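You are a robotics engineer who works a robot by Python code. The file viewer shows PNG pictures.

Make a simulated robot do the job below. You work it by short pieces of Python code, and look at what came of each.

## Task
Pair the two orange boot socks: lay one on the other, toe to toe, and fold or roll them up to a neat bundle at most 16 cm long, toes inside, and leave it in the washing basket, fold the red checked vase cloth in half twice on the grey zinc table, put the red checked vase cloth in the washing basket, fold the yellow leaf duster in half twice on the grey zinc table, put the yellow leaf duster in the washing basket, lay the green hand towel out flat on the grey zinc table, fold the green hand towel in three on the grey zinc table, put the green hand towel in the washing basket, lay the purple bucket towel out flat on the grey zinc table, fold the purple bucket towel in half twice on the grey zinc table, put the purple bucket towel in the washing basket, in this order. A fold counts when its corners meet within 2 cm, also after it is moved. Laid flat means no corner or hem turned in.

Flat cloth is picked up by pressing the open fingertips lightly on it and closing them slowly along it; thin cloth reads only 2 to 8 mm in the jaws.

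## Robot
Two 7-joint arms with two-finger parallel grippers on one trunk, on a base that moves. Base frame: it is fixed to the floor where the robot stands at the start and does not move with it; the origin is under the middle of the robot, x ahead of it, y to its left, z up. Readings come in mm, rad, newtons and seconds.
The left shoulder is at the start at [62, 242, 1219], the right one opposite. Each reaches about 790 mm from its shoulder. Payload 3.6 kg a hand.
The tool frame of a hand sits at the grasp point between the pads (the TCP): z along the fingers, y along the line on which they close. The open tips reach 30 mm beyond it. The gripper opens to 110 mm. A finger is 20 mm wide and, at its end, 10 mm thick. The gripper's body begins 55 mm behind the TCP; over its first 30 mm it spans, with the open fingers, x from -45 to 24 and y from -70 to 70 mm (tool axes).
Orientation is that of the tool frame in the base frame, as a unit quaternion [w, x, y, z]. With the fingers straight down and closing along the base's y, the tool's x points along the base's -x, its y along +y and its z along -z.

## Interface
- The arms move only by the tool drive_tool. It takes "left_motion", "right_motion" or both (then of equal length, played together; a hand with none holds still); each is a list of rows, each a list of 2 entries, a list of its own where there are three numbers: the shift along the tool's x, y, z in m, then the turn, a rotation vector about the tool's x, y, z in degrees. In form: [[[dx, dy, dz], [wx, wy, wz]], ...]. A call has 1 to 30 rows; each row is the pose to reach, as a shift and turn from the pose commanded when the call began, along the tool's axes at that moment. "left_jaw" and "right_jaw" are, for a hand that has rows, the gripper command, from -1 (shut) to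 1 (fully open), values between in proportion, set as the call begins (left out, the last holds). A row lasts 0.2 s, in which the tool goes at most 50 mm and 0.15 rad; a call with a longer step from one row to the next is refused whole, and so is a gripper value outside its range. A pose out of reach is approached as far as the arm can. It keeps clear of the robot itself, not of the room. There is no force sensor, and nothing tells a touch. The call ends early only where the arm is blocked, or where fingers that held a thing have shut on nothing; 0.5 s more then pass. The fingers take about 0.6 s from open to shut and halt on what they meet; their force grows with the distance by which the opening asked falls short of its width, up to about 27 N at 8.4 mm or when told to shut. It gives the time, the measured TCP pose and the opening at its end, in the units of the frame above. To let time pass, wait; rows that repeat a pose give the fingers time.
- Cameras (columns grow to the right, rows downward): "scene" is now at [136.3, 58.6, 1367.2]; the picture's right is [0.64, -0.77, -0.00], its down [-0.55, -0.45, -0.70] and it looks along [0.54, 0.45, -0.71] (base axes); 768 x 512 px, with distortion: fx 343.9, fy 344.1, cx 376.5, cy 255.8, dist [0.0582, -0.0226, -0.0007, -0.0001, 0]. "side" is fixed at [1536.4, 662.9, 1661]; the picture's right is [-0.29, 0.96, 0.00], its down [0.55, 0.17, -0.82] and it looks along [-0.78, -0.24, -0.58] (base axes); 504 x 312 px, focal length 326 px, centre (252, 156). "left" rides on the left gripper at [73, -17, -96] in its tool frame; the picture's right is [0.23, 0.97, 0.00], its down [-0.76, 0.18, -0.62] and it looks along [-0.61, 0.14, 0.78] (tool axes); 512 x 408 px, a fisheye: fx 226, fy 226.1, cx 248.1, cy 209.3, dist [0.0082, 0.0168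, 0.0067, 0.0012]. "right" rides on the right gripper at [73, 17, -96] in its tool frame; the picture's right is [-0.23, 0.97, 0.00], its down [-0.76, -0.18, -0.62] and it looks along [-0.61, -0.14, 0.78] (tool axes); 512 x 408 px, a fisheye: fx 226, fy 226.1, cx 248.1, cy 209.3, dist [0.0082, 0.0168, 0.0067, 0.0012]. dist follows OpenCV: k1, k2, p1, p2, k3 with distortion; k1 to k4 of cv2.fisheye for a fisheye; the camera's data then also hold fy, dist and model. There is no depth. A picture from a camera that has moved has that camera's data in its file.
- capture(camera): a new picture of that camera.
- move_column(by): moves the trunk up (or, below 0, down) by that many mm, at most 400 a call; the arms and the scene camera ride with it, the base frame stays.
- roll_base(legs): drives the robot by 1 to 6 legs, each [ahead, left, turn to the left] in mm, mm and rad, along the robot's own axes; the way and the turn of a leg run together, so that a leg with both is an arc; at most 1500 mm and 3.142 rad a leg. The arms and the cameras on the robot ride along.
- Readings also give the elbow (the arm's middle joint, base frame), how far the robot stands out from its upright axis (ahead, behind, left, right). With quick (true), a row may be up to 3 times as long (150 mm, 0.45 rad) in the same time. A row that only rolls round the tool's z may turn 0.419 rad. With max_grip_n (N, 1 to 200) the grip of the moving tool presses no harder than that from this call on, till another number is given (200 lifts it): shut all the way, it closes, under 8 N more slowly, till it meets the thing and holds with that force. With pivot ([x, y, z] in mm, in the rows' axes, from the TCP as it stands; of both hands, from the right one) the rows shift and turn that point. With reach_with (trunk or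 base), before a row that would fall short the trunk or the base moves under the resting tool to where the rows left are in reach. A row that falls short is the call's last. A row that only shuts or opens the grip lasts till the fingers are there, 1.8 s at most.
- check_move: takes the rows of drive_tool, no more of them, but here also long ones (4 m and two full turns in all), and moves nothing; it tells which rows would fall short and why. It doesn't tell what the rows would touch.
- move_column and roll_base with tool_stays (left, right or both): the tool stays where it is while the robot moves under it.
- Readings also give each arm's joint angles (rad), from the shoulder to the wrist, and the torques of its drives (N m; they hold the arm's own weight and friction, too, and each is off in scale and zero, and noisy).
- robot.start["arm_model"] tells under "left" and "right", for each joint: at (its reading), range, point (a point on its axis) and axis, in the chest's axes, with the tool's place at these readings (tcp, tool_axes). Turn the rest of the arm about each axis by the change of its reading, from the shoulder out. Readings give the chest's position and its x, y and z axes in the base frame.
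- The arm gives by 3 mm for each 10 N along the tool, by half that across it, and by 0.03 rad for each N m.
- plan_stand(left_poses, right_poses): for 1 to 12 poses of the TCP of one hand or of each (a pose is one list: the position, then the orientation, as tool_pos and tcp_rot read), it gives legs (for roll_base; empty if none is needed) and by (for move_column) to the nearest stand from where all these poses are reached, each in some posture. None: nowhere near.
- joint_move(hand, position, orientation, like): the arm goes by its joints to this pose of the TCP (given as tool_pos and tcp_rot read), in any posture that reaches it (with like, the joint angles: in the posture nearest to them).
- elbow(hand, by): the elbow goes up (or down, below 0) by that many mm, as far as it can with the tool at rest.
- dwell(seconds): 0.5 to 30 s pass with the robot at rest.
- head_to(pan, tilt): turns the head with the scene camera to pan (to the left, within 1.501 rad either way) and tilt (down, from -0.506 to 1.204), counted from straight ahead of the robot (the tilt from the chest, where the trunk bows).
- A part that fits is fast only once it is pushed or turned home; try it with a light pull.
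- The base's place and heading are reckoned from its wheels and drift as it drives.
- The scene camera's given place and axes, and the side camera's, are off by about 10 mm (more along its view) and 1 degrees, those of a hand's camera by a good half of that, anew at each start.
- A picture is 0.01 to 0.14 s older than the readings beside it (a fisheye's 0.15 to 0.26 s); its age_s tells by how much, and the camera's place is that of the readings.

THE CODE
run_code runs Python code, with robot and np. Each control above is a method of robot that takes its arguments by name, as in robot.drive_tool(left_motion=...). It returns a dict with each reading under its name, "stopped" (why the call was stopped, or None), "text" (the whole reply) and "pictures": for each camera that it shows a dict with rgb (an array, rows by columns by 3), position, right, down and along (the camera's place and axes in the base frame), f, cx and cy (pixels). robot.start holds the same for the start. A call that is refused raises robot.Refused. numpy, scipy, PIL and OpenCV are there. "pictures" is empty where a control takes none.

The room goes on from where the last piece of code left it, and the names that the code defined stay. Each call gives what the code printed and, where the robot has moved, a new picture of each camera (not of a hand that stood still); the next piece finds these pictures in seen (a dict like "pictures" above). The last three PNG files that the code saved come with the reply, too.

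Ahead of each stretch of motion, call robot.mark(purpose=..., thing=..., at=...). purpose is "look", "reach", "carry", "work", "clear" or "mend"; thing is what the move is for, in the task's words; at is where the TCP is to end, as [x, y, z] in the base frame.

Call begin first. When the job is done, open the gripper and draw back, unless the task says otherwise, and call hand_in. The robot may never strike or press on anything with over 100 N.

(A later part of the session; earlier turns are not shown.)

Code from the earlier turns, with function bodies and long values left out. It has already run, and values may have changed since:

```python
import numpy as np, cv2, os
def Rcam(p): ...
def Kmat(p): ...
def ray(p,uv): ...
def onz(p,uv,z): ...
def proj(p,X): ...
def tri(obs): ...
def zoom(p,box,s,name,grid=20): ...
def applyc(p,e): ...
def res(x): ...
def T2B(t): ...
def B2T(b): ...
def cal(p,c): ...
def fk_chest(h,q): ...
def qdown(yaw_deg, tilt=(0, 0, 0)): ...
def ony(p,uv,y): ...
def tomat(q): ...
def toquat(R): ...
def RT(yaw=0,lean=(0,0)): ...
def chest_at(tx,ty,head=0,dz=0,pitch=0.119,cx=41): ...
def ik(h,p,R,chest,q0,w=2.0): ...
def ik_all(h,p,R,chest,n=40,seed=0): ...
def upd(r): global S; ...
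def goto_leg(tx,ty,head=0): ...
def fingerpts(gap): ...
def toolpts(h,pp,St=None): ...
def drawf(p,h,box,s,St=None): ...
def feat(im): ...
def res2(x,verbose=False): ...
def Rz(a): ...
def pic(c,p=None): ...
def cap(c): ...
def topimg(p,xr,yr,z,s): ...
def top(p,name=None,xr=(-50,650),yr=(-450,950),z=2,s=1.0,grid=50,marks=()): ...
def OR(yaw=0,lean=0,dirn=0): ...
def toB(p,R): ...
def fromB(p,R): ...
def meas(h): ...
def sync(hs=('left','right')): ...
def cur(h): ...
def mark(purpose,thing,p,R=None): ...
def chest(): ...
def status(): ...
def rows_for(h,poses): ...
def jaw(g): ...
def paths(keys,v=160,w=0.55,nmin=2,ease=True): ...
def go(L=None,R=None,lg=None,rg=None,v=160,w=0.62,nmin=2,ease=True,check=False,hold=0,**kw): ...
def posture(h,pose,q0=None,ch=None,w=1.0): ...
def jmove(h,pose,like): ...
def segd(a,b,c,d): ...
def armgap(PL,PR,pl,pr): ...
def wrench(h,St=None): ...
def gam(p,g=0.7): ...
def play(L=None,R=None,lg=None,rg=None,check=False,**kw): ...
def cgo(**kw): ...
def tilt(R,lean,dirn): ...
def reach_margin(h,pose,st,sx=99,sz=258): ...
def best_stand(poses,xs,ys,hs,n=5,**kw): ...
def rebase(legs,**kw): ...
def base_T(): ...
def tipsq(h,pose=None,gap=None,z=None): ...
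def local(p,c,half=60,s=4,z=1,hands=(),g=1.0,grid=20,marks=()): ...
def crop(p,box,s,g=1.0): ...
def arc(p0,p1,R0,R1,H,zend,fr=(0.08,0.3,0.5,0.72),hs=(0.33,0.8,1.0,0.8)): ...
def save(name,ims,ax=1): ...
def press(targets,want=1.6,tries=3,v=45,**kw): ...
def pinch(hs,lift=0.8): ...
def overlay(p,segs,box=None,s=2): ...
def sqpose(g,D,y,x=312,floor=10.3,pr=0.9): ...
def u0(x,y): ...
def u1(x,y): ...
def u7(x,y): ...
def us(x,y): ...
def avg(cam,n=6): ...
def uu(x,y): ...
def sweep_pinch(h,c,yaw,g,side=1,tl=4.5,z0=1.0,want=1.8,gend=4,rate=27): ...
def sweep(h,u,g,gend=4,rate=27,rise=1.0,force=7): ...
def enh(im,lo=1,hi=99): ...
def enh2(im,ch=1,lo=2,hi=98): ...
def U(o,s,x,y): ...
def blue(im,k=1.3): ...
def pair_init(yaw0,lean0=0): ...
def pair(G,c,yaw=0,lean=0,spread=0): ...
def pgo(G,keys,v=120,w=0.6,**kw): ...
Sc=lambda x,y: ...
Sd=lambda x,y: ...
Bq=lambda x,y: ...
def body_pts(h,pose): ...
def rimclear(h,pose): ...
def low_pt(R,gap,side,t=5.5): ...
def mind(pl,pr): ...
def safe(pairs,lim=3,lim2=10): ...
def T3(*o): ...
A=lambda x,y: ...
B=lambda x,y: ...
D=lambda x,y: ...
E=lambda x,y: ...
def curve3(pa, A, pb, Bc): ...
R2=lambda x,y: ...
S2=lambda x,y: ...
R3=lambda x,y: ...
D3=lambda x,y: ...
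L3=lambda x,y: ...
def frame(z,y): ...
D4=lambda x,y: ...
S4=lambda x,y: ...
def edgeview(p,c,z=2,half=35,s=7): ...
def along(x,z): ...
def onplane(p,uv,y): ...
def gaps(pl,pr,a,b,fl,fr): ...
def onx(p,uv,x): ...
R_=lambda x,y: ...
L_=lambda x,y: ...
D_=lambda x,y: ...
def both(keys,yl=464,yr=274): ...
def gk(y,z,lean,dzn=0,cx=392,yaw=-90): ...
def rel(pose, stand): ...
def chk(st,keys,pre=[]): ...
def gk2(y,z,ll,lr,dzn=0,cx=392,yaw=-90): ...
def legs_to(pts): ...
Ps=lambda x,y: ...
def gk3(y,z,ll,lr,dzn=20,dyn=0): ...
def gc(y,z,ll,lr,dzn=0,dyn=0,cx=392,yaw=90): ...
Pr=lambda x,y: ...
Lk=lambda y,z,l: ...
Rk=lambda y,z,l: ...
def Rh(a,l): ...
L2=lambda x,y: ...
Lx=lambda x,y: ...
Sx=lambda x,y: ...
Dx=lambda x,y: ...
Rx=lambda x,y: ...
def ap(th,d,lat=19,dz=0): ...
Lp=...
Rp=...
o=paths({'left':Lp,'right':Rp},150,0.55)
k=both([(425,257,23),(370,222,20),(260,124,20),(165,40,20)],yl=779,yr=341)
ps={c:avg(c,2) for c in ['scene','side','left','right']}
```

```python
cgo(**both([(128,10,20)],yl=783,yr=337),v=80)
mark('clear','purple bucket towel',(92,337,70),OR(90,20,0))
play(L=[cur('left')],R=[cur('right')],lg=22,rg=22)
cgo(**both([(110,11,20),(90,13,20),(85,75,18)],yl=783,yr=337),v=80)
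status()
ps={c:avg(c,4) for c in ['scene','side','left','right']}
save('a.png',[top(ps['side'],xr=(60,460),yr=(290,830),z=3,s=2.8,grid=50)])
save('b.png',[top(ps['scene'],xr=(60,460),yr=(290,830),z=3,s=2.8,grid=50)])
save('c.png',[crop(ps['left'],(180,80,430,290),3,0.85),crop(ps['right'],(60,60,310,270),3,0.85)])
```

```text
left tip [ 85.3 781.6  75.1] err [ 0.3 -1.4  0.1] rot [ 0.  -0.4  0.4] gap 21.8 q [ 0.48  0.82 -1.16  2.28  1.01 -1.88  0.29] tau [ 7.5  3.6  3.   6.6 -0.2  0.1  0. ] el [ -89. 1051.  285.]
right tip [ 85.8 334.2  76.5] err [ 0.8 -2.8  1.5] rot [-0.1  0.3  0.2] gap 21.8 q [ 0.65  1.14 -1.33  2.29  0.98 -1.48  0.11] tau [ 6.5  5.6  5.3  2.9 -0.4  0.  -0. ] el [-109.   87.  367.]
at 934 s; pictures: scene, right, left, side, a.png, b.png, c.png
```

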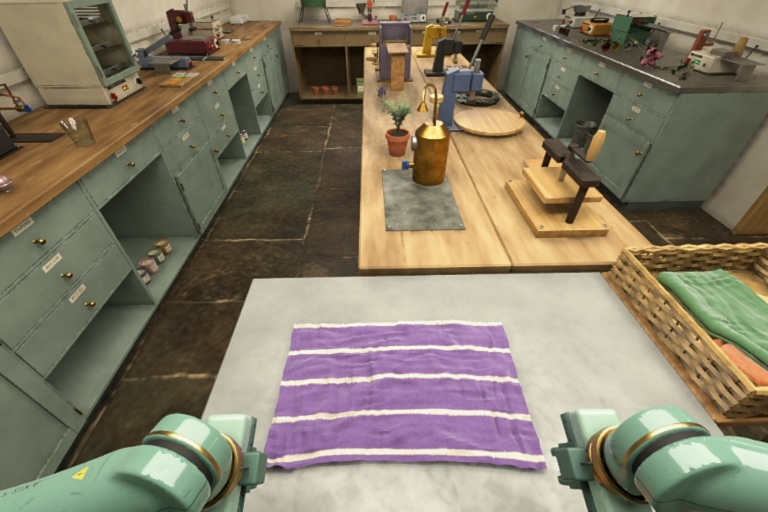

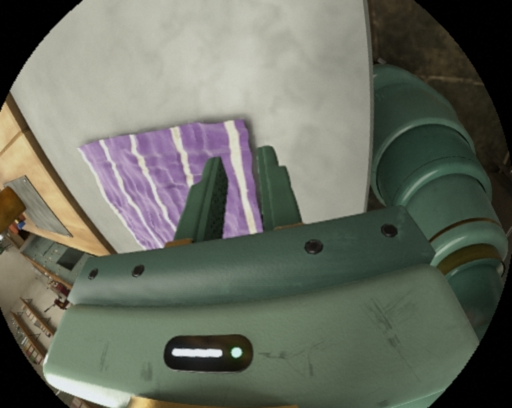

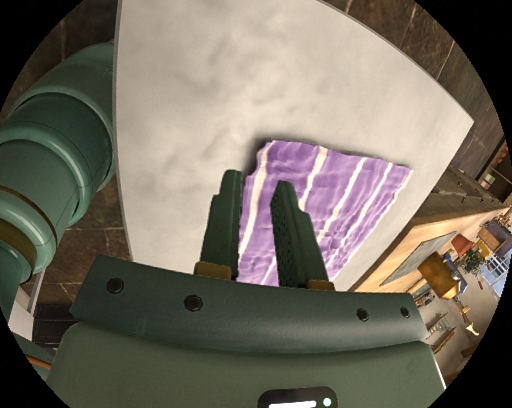

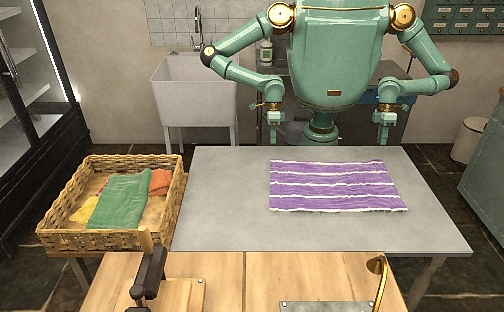

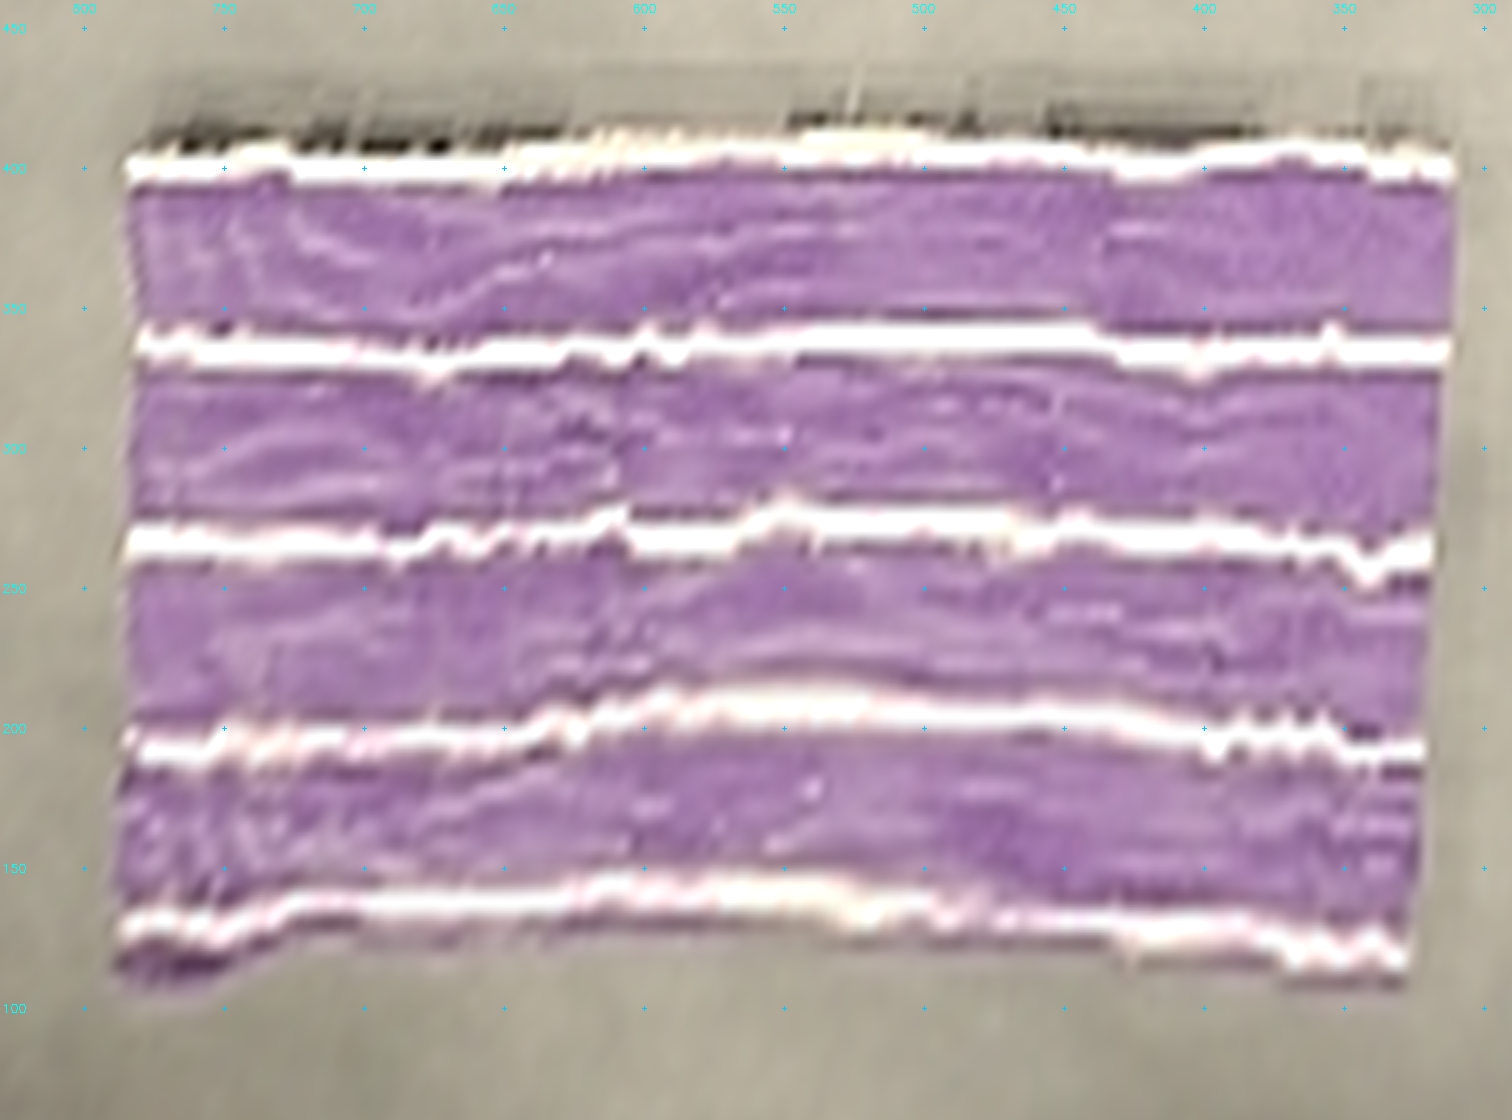

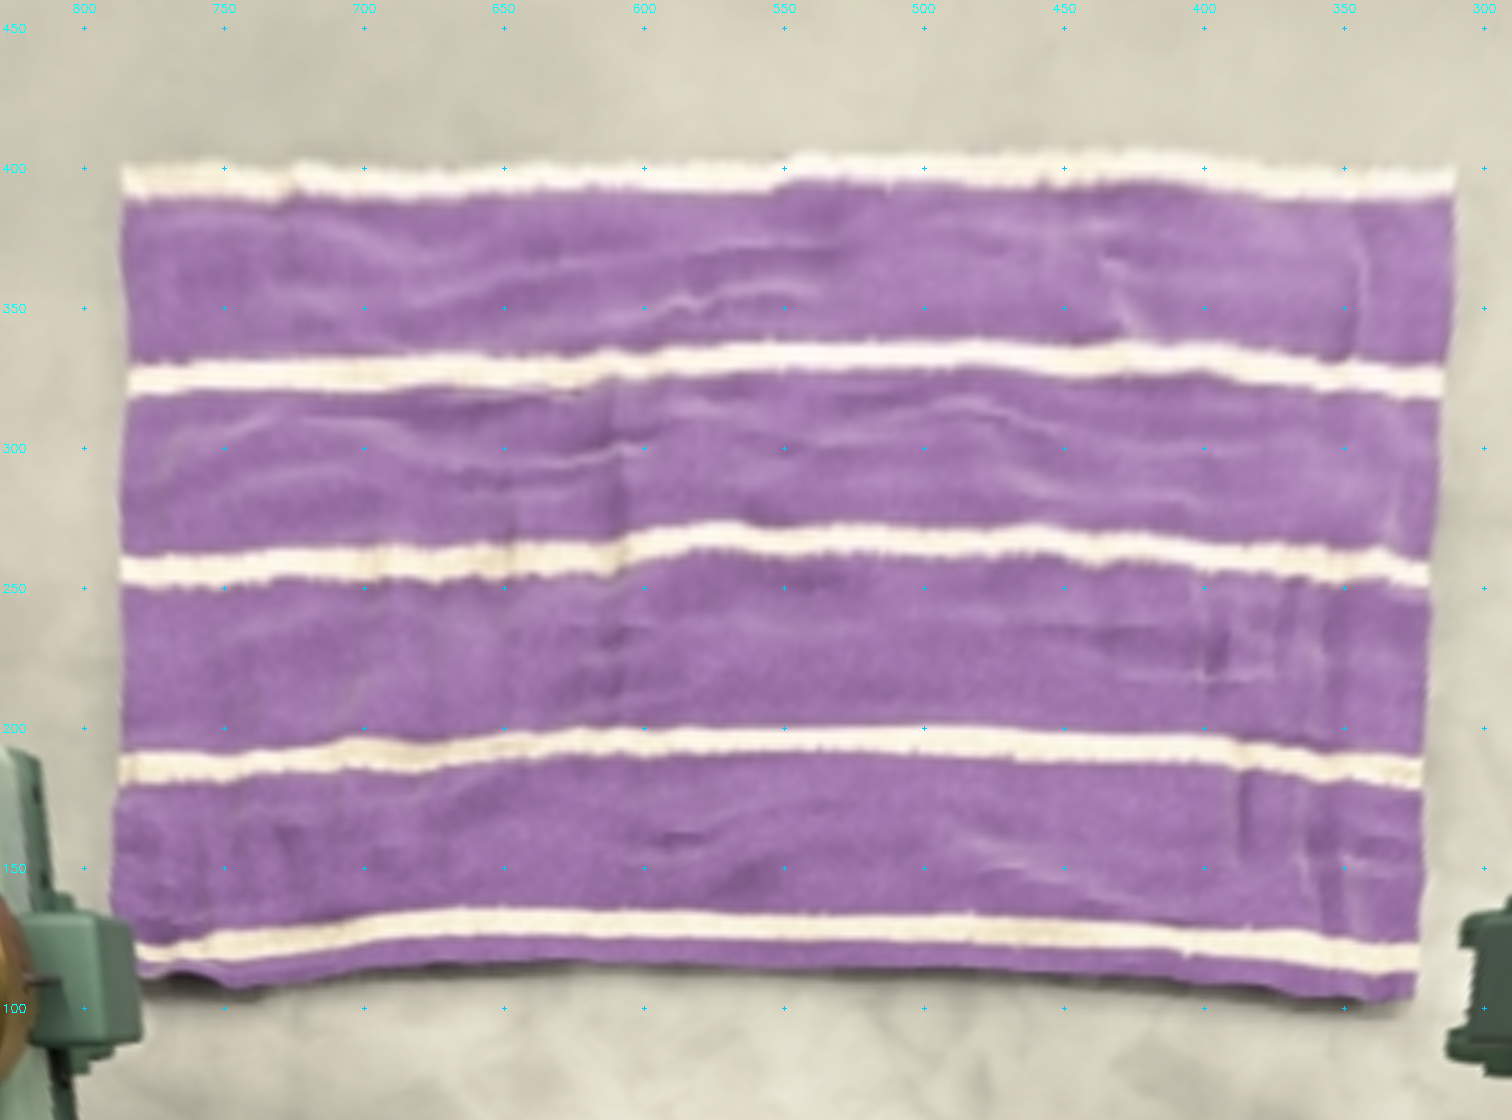

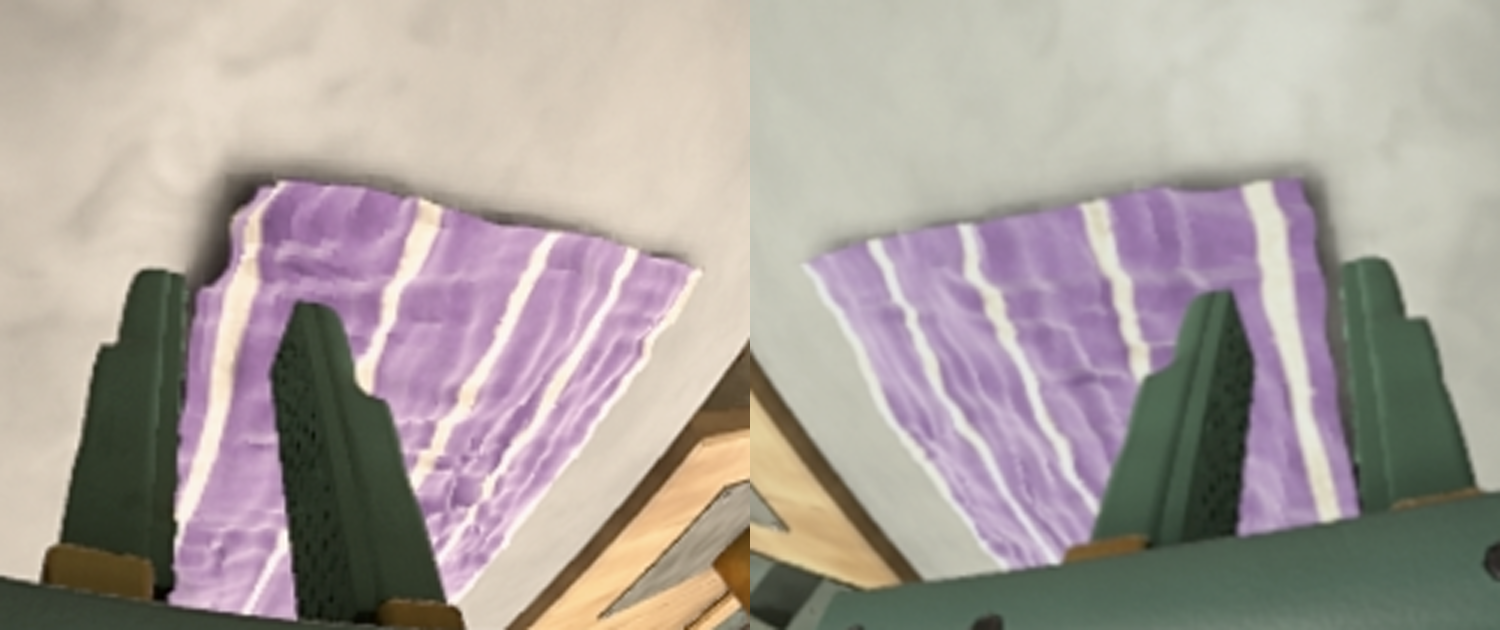

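```python
sc,pl,pr,sd=ps['scene'],ps['left'],ps['right'],ps['side']
save('a.png',[crop(pl,(235,125,315,195),14,0.8)])
save('b.png',[crop(sd,(360,152,400,180),30,0.85)])
save('c.png',[crop(sc,(255,440,315,485),20,0.8)])
```

```text
at 934 s; pictures: a.png, b.png, c.png
```

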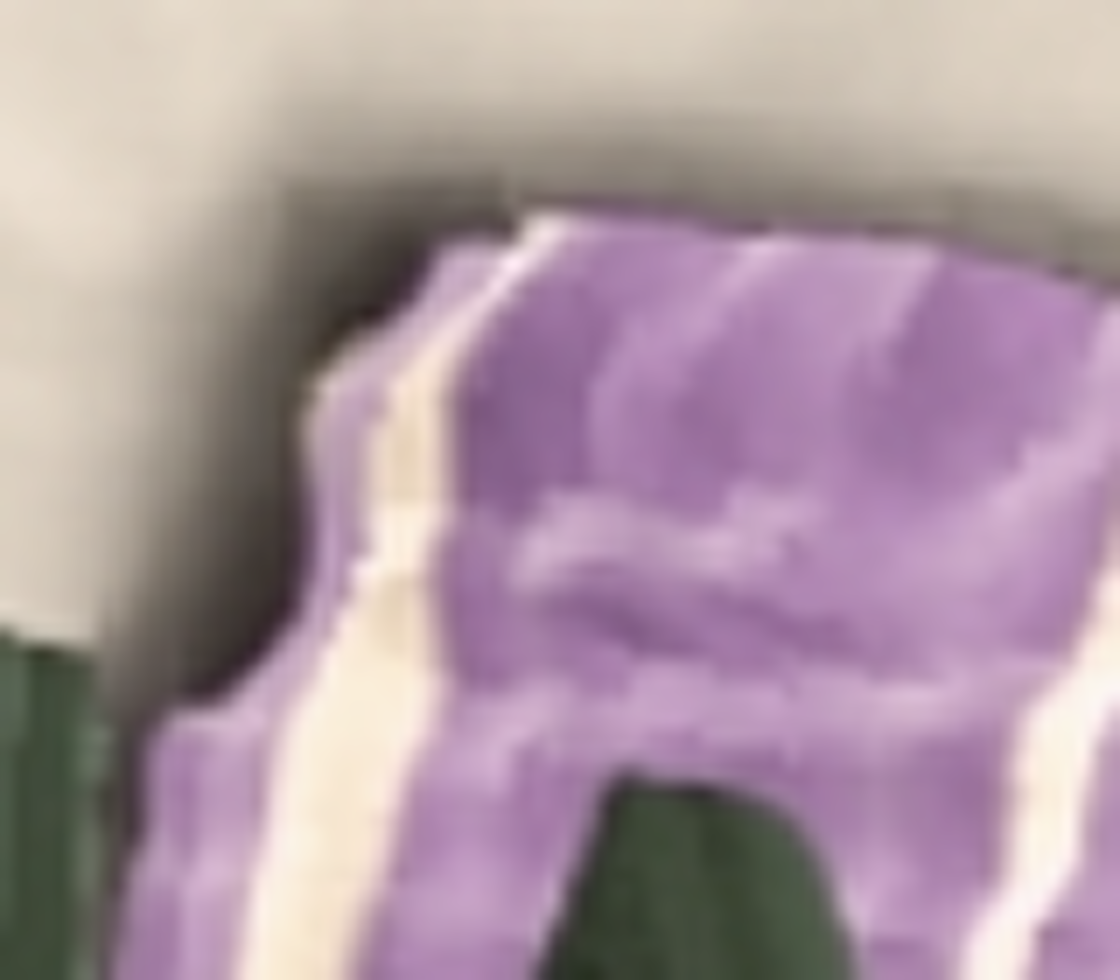

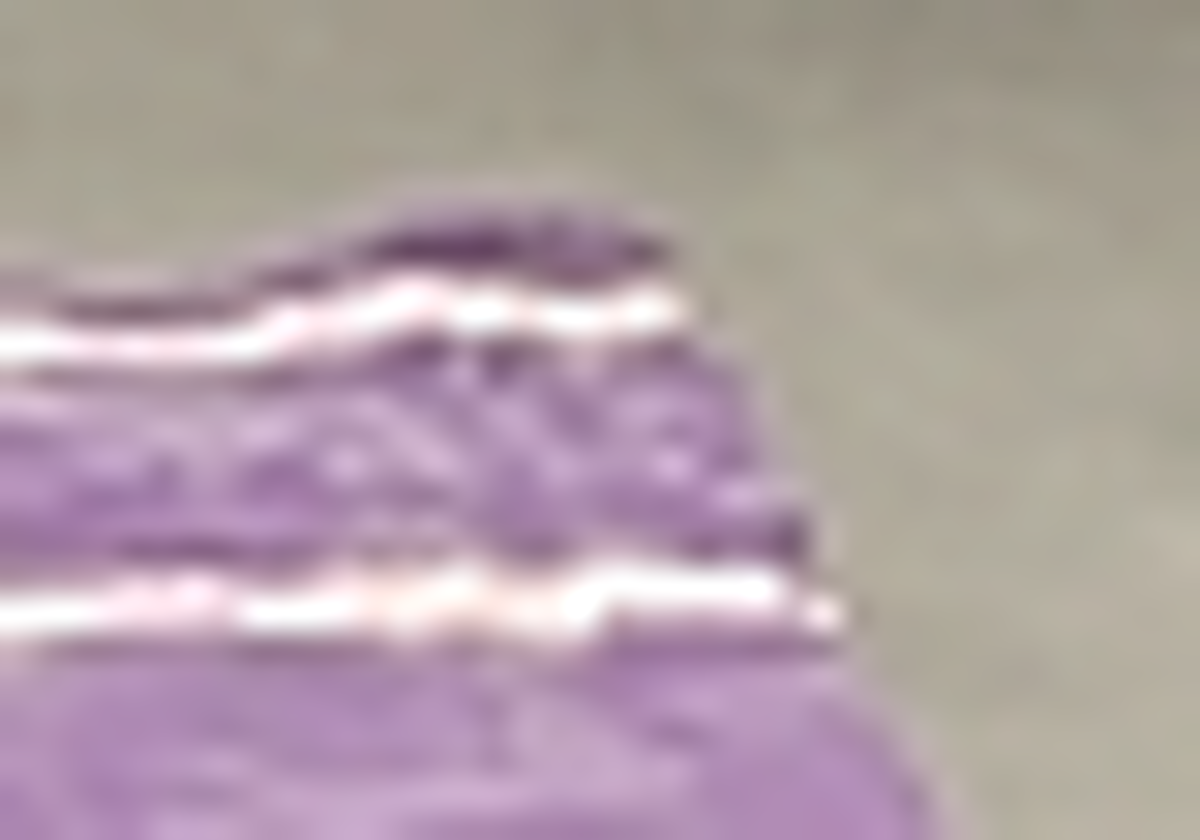

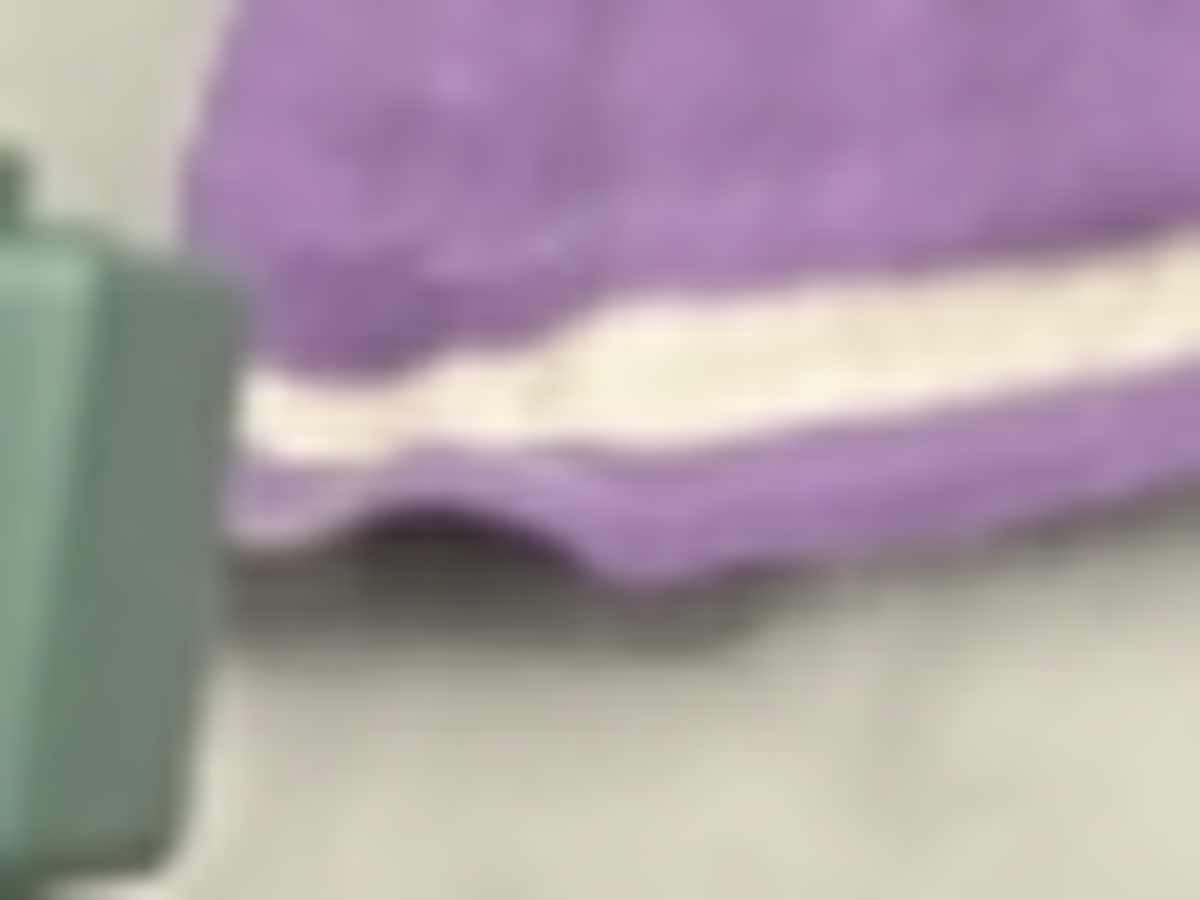

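```python
RV=OR(-90,0,0)
mark('work','purple bucket towel',(120,774,4),RV)
cgo(L=[(np.array([118.,778,45]),OR(-90,6,0)),(np.array([127.,775,20]),RV)],lg=0,v=120)
press({'left':([121,774],2.6,RV)},want=1.4,tries=2)
cgo(L=[(np.array([119.,772,25]),RV),(np.array([125.,745,75]),RV)],v=110)
ps={c:avg(c,4) for c in ['scene','side','left']}
sc,pl,sd=ps['scene'],ps['left'],ps['side']
save('a.png',[crop(pl,(190,50,350,190),8,0.8)])
save('b.png',[crop(sd,(260,150,420,220),10,0.85)])
```

```text
z {'left': 2.6} give {'left': 0.0}
z {'left': 0.7} give {'left': 1.0}
at 939 s; pictures: scene, left, side, a.png, b.png
```

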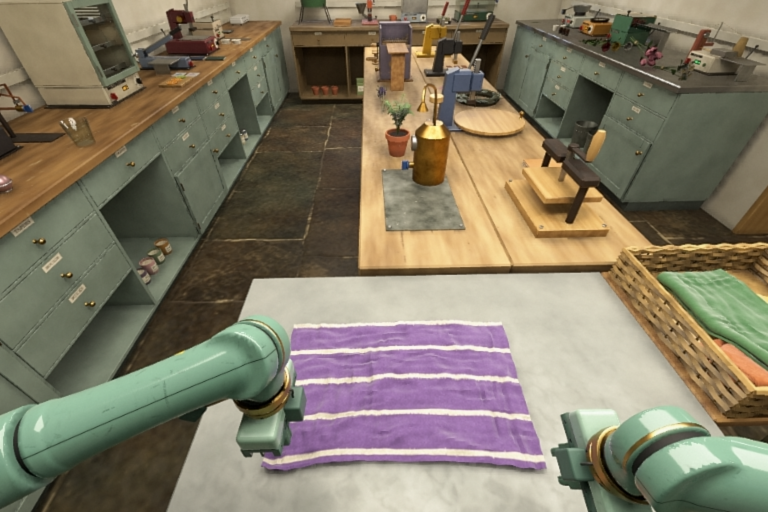

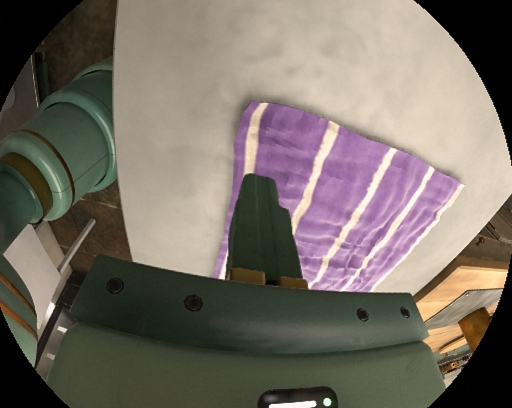

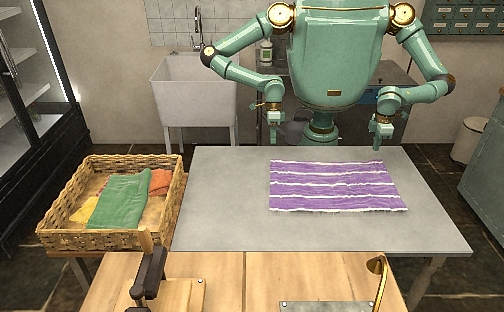

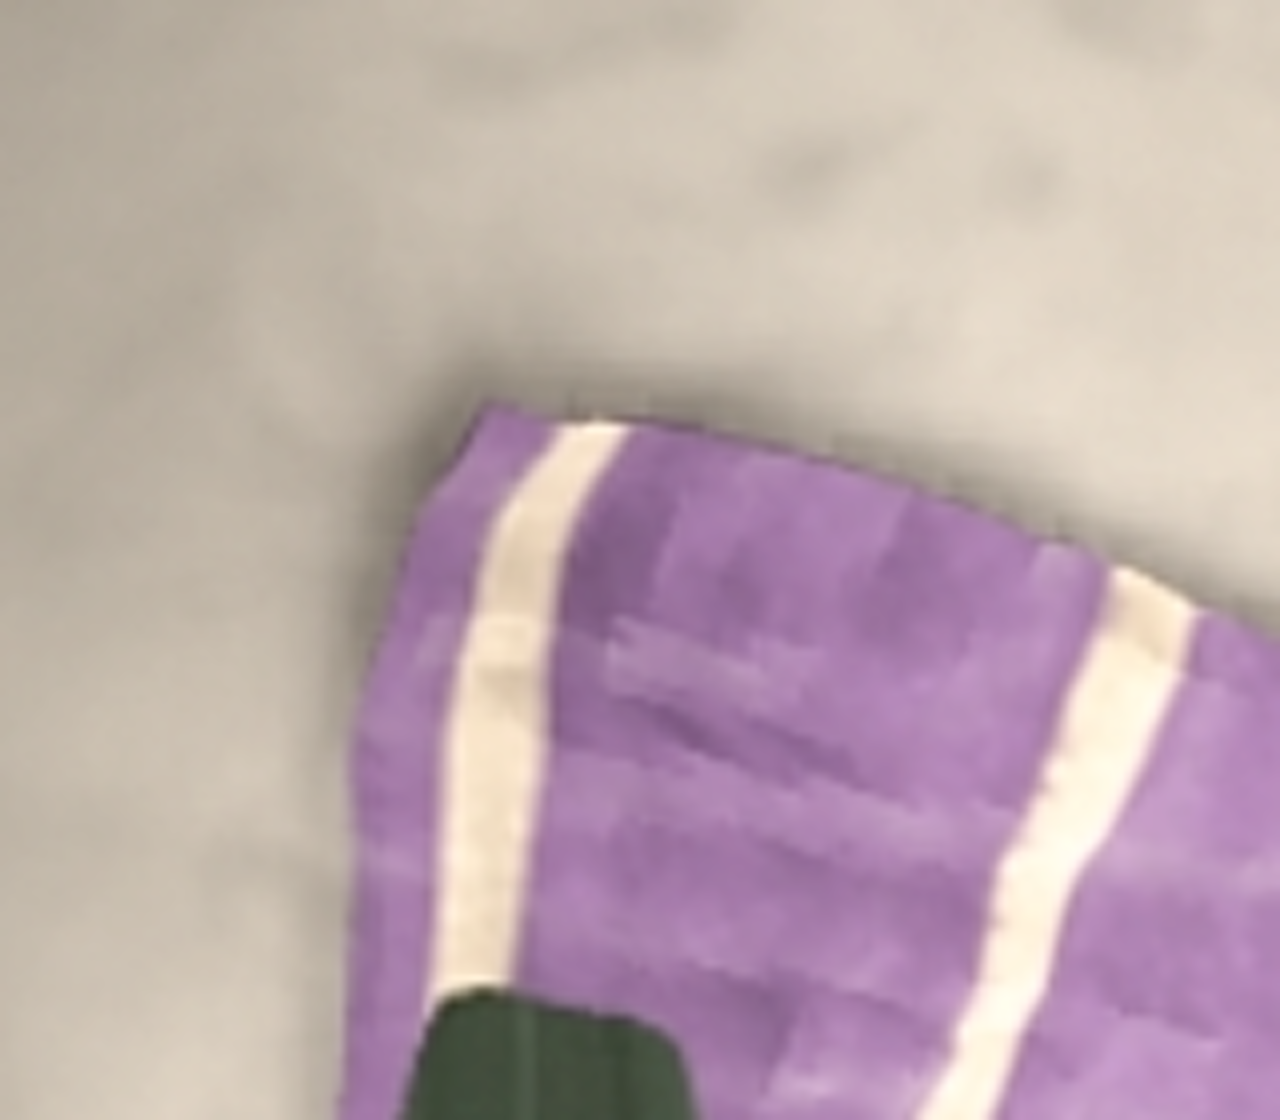

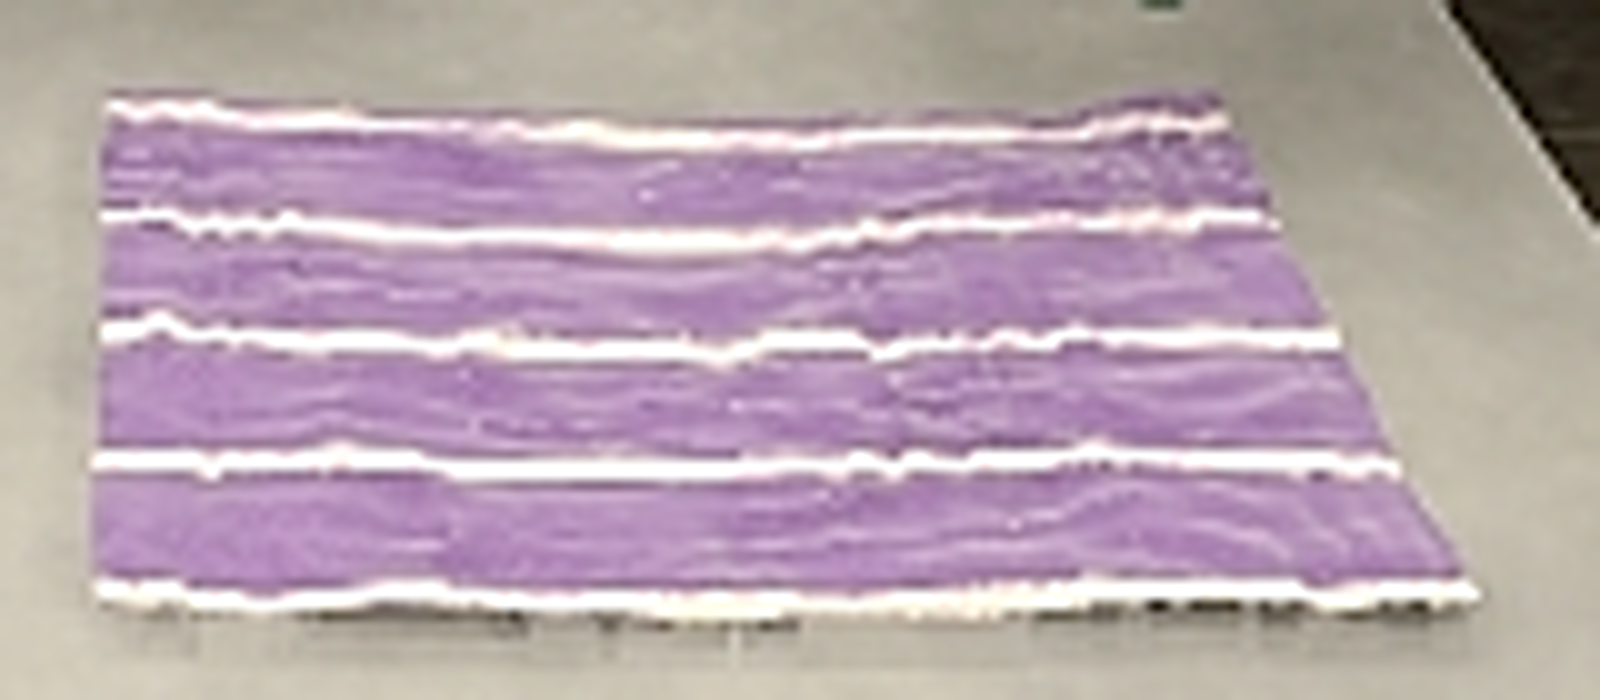

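```python
sc=avg('scene',8); pl=avg('left',4); pr=avg('right',4); sd=avg('side',8)
def cornerviews(p,cs,z=3,r=20,s=10,g=0.85):
    return np.concatenate([top(gam(p,g),xr=(c[0]-r,c[0]+r),yr=(c[1]-r,c[1]+r),z=z,s=s,grid=10) for c in cs],1)
cs=[(400,790),(400,310),(110,790),(110,320)]
save('a.png',[cornerviews(sc,cs),np.concatenate([cornerviews(pl,cs[:1]),cornerviews(pr,cs[1:2]),cornerviews(pl,cs[2:3]),cornerviews(pr,cs[3:])],1),cornerviews(sd,cs)],0)
```

```text
at 939 s; pictures: a.png
```

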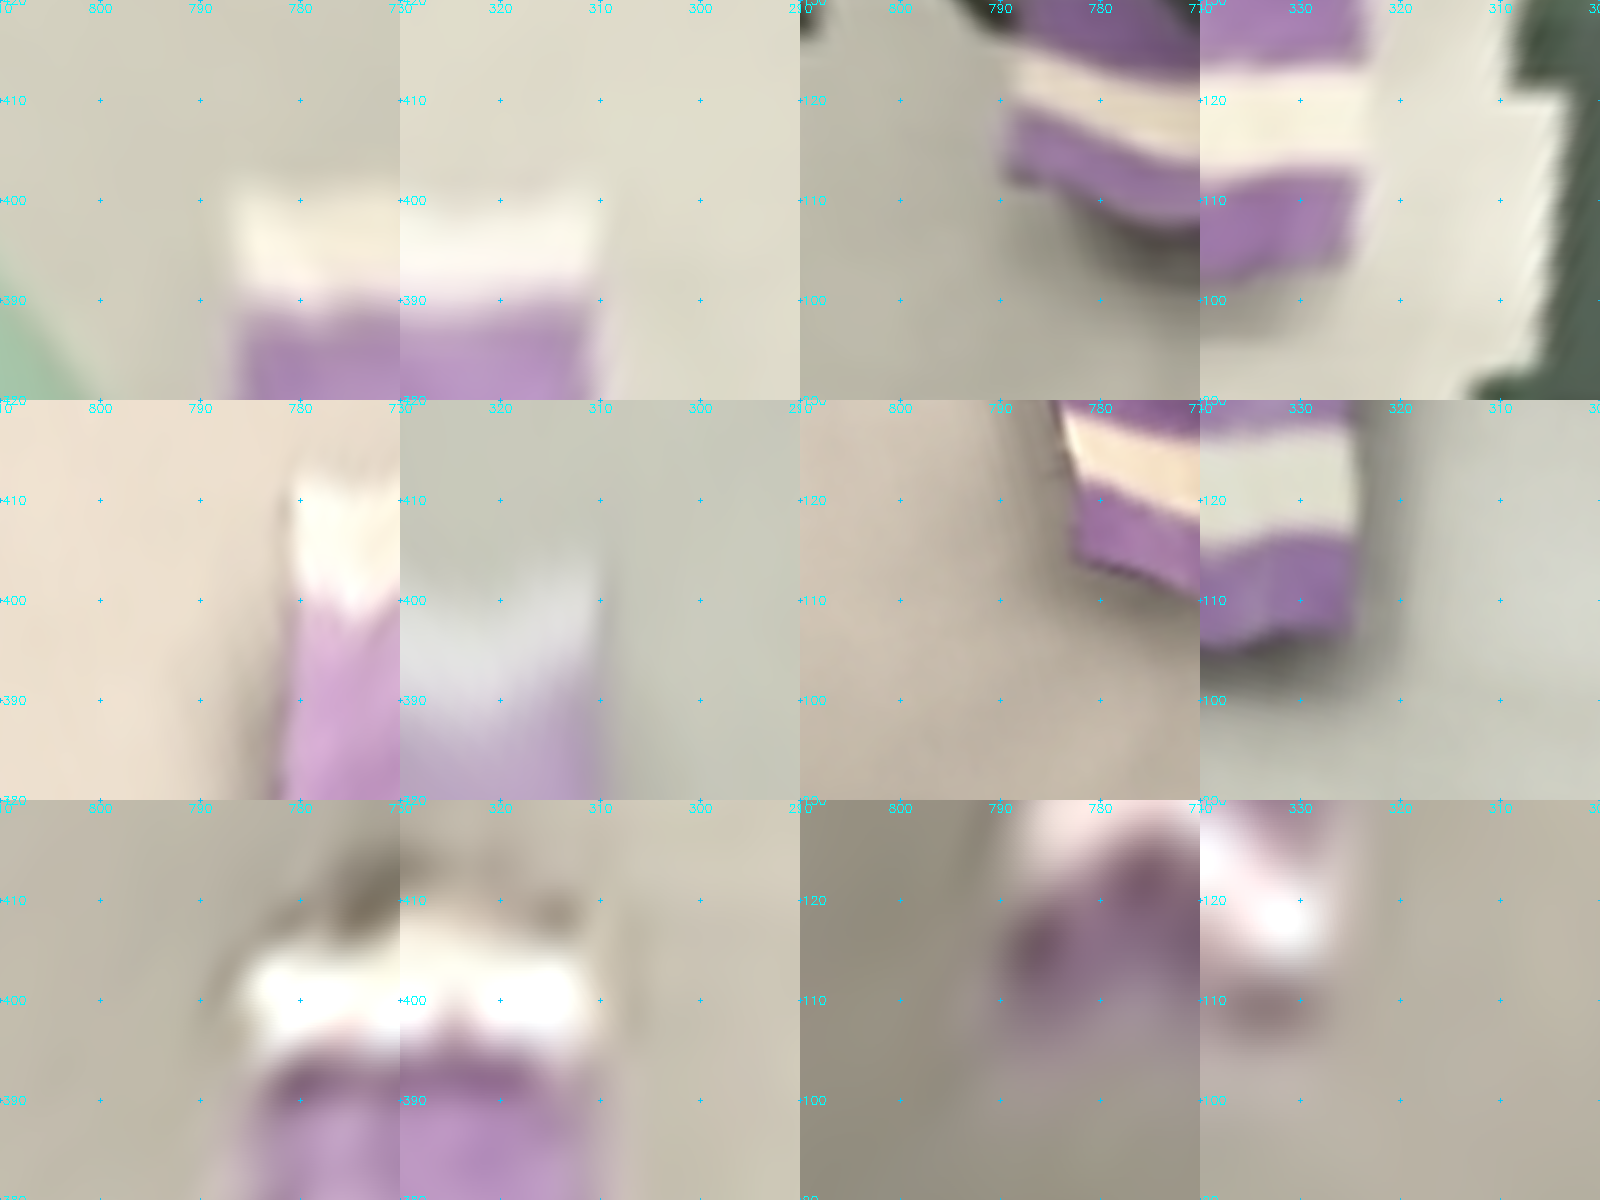

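```python
st=base_T(); print(st)
RL1=OR(1.5,0,0); RR1=OR(181.5,0,0)
fl=(np.array([133.,555,4]),RL1); fr=(np.array([391.,548.4,4]),RR1)
print(reach_margin('left',fl,st),reach_margin('right',fr,st))
Lp=[(np.array([140.,660,210]),OR(-45,3,0)),(np.array([138.,556,320]),RL1)]
Rp=[(np.array([230.,420,210]),OR(135,12,0)),(np.array([372.,546,320]),OR(181.5,8,0))]
print(go(L=Lp,R=Rp,check=True)[:300], mind(Lp[-1],Rp[-1]))
```

```text
[-239.2  600.4   -0.3]
109.22071888880389 23.453759262523363
every row is in reach 126.27753991164704
at 939 s; pictures: scene, side
```

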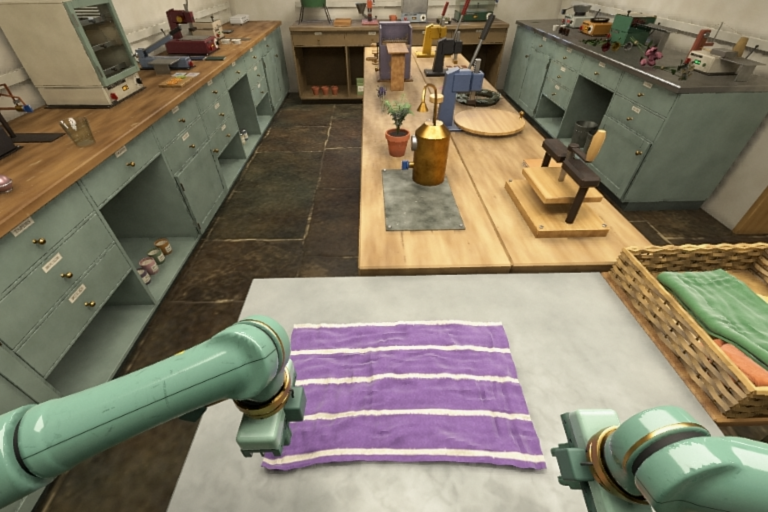

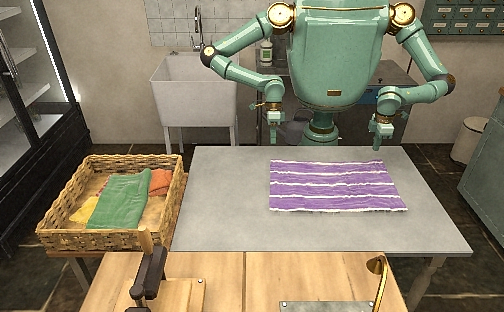

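```python
Lp=[(np.array([132.,655,95]),OR(-45,0,0)),(np.array([138.,556,100]),RL1)]
Rp=[(np.array([220.,430,100]),OR(135,18,0)),(np.array([350.,546,100]),OR(181.5,16,0))]
print(mind(Lp[-1],Rp[-1]))
mark('reach','purple bucket towel',fr[0],RR1)
cgo(L=Lp,R=Rp,lg=41,rg=41,v=190,w=0.65)
r=upd(robot.move_column(by=-230,tool_stays='both')); print(r['stopped']); sync()
status()
ps={c:avg(c,6) for c in ['scene','side','left','right']}
sc,pl,pr,sd=ps['scene'],ps['left'],ps['right'],ps['side']
save('a.png',[top(gam(pl,0.85),xr=(80,260),yr=(290,820),z=3,s=3,grid=20),top(gam(pr,0.85),xr=(260,440),yr=(290,820),z=3,s=3,grid=20)][::-1],0)
```

```text
88.61384302415856
None
left tip [138.3 555.1  99.7] err [0. 0. 0.] rot [0. 0. 0.] gap 41.1 q [ 1.71  0.06 -1.31  1.87  2.44 -2.33  2.69] tau [11.7  0.6  4.4  0.8 -0.1  0.1  0.1] el [174. 832. 242.]
right tip [350.4 544.4 100.8] err [0. 0. 0.] rot [0. 0. 0.] gap 40.8 q [ 1.73  0.31 -1.32  1.54  1.96 -2.09 -1.28] tau [15.5  0.3  7.2  0.3 -0.5  0.   0. ] el [164. 291. 250.]
at 946 s; pictures: scene, right, left, side, a.png
```

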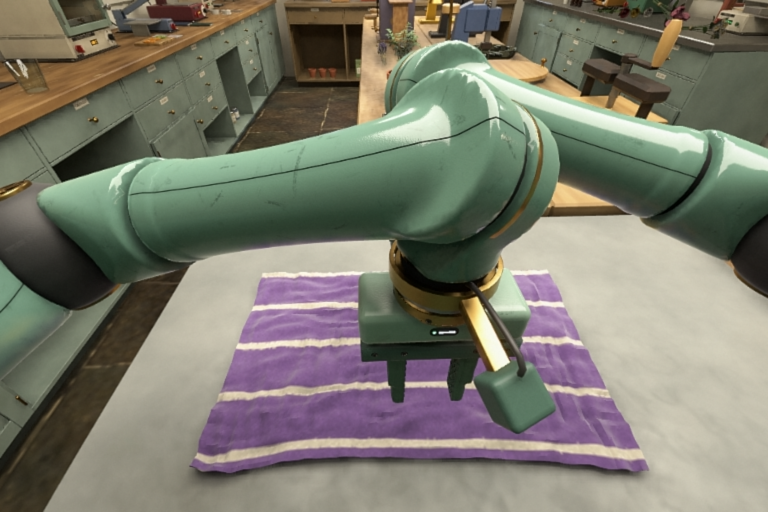

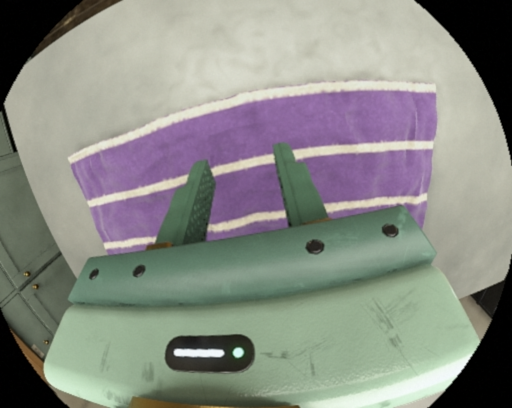

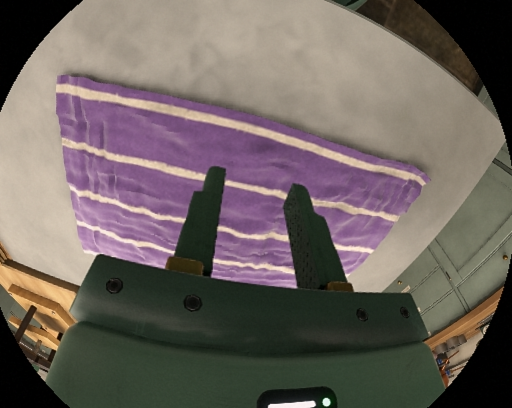

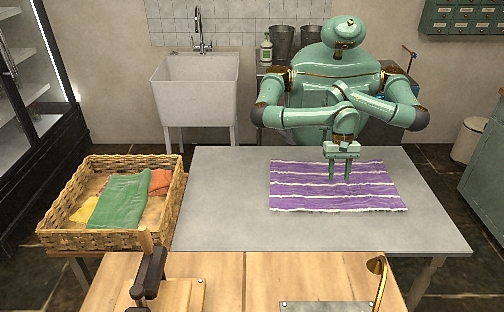

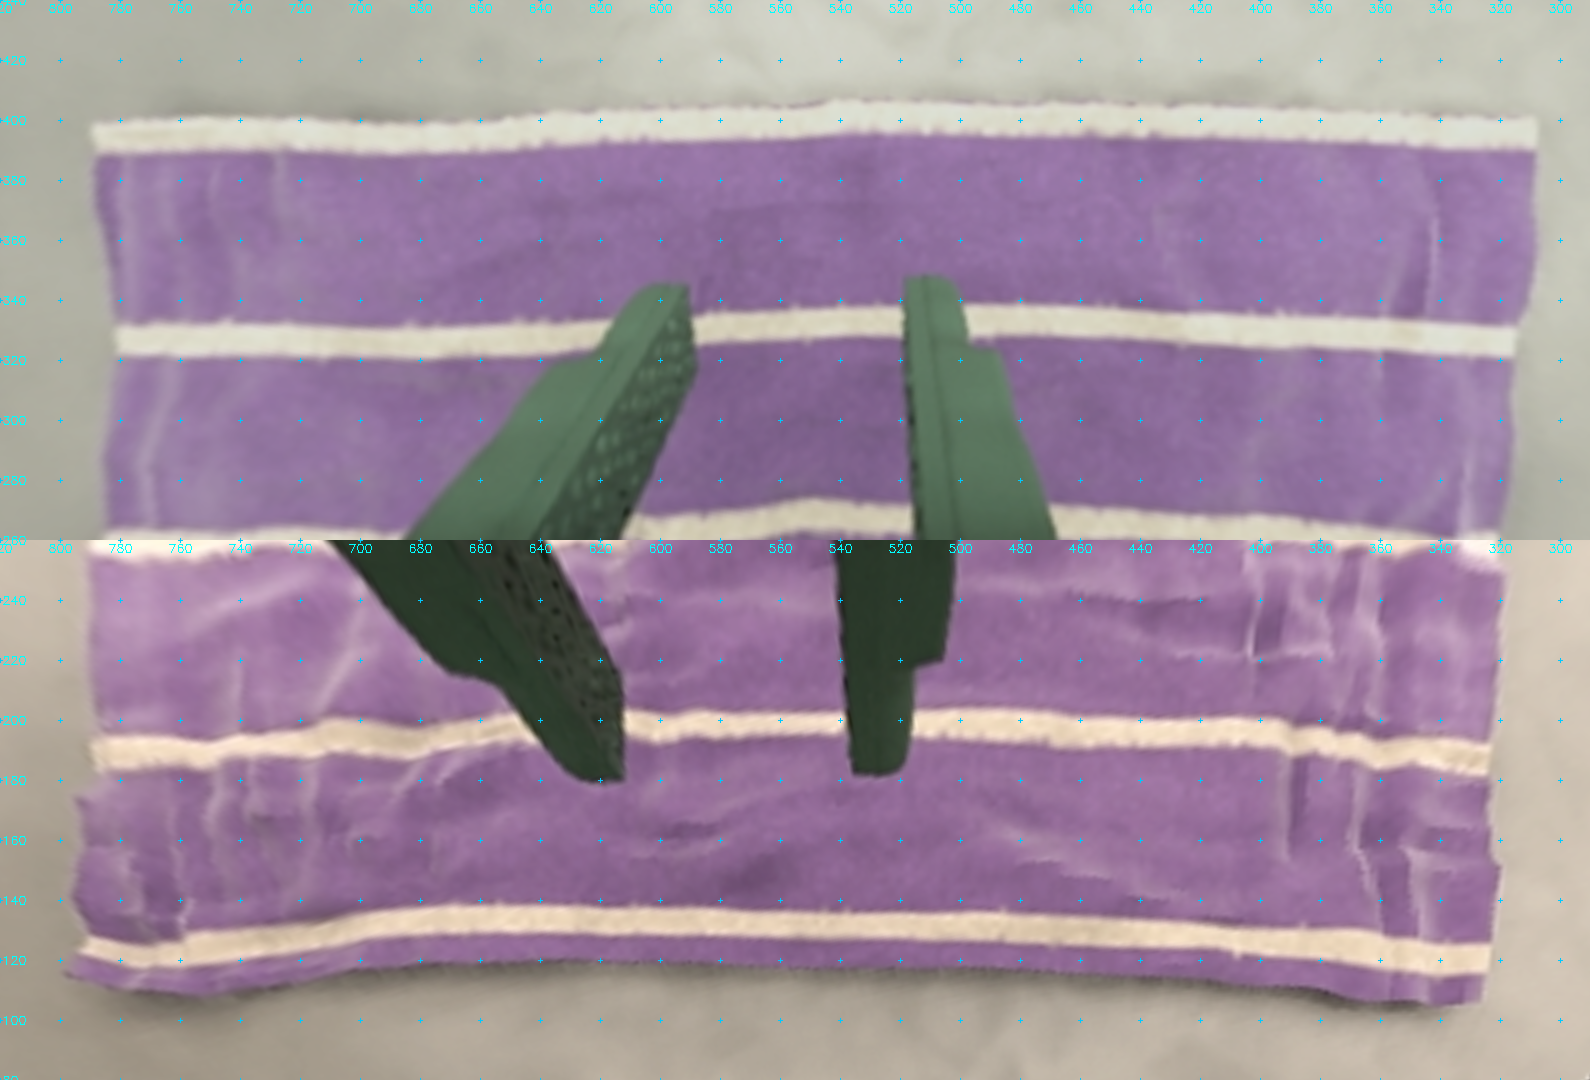

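```python
P0={c:ps[c] for c in ps}
nl=[134.,559.5]; fr_=[390.,551.5]
RL1=OR(1.8,0,0); RR1=OR(181.8,0,0)
cgo(L=[(np.r_[nl,18],RL1)],R=[(np.array([385.,551,40]),OR(181.8,4,0)),(np.r_[fr_,18],RR1)][1:],v=110)
press({'left':(nl,1.5,RL1),'right':(fr_,1.5,RR1)},want=2.3)
status()
ps={c:avg(c,4) for c in ['scene','left','right','side']}
sc,pl,pr,sd=ps['scene'],ps['left'],ps['right'],ps['side']
P1=dict(ps)
save('a.png',[top(gam(pl,0.85),xr=(90,170),yr=(290,820),z=3,s=3,grid=20),top(gam(pr,0.85),xr=(350,430),yr=(290,820),z=3,s=3,grid=20)][::-1],0)
```

```text
z {'left': 1.5, 'right': 1.5} give {'left': 0.6, 'right': 1.9}
z {'left': -0.7, 'right': 1.5} give {'left': 2.7, 'right': 1.9}
left tip [133.4 559.3   2. ] err [-0.6 -0.2  2.7] rot [0.  0.1 0.1] gap 41.1 q [ 1.49  0.1  -1.42  1.91  2.12 -2.23  2.6 ] tau [11.  -1.   2.8  2.   0.1  0.2  0.1] el [162. 843. 170.]
right tip [389.7 551.1   3.4] err [-0.3 -0.4  1.9] rot [-0.1  0.2  0.1] gap 40.8 q [ 1.6   0.06 -1.28  0.9   1.94 -2.05 -1.7 ] tau [15.3 -1.4  4.7  0.9 -0.3  0.2 -0.1] el [169. 367. 207.]
at 950 s; pictures: scene, right, left, side, a.png
```

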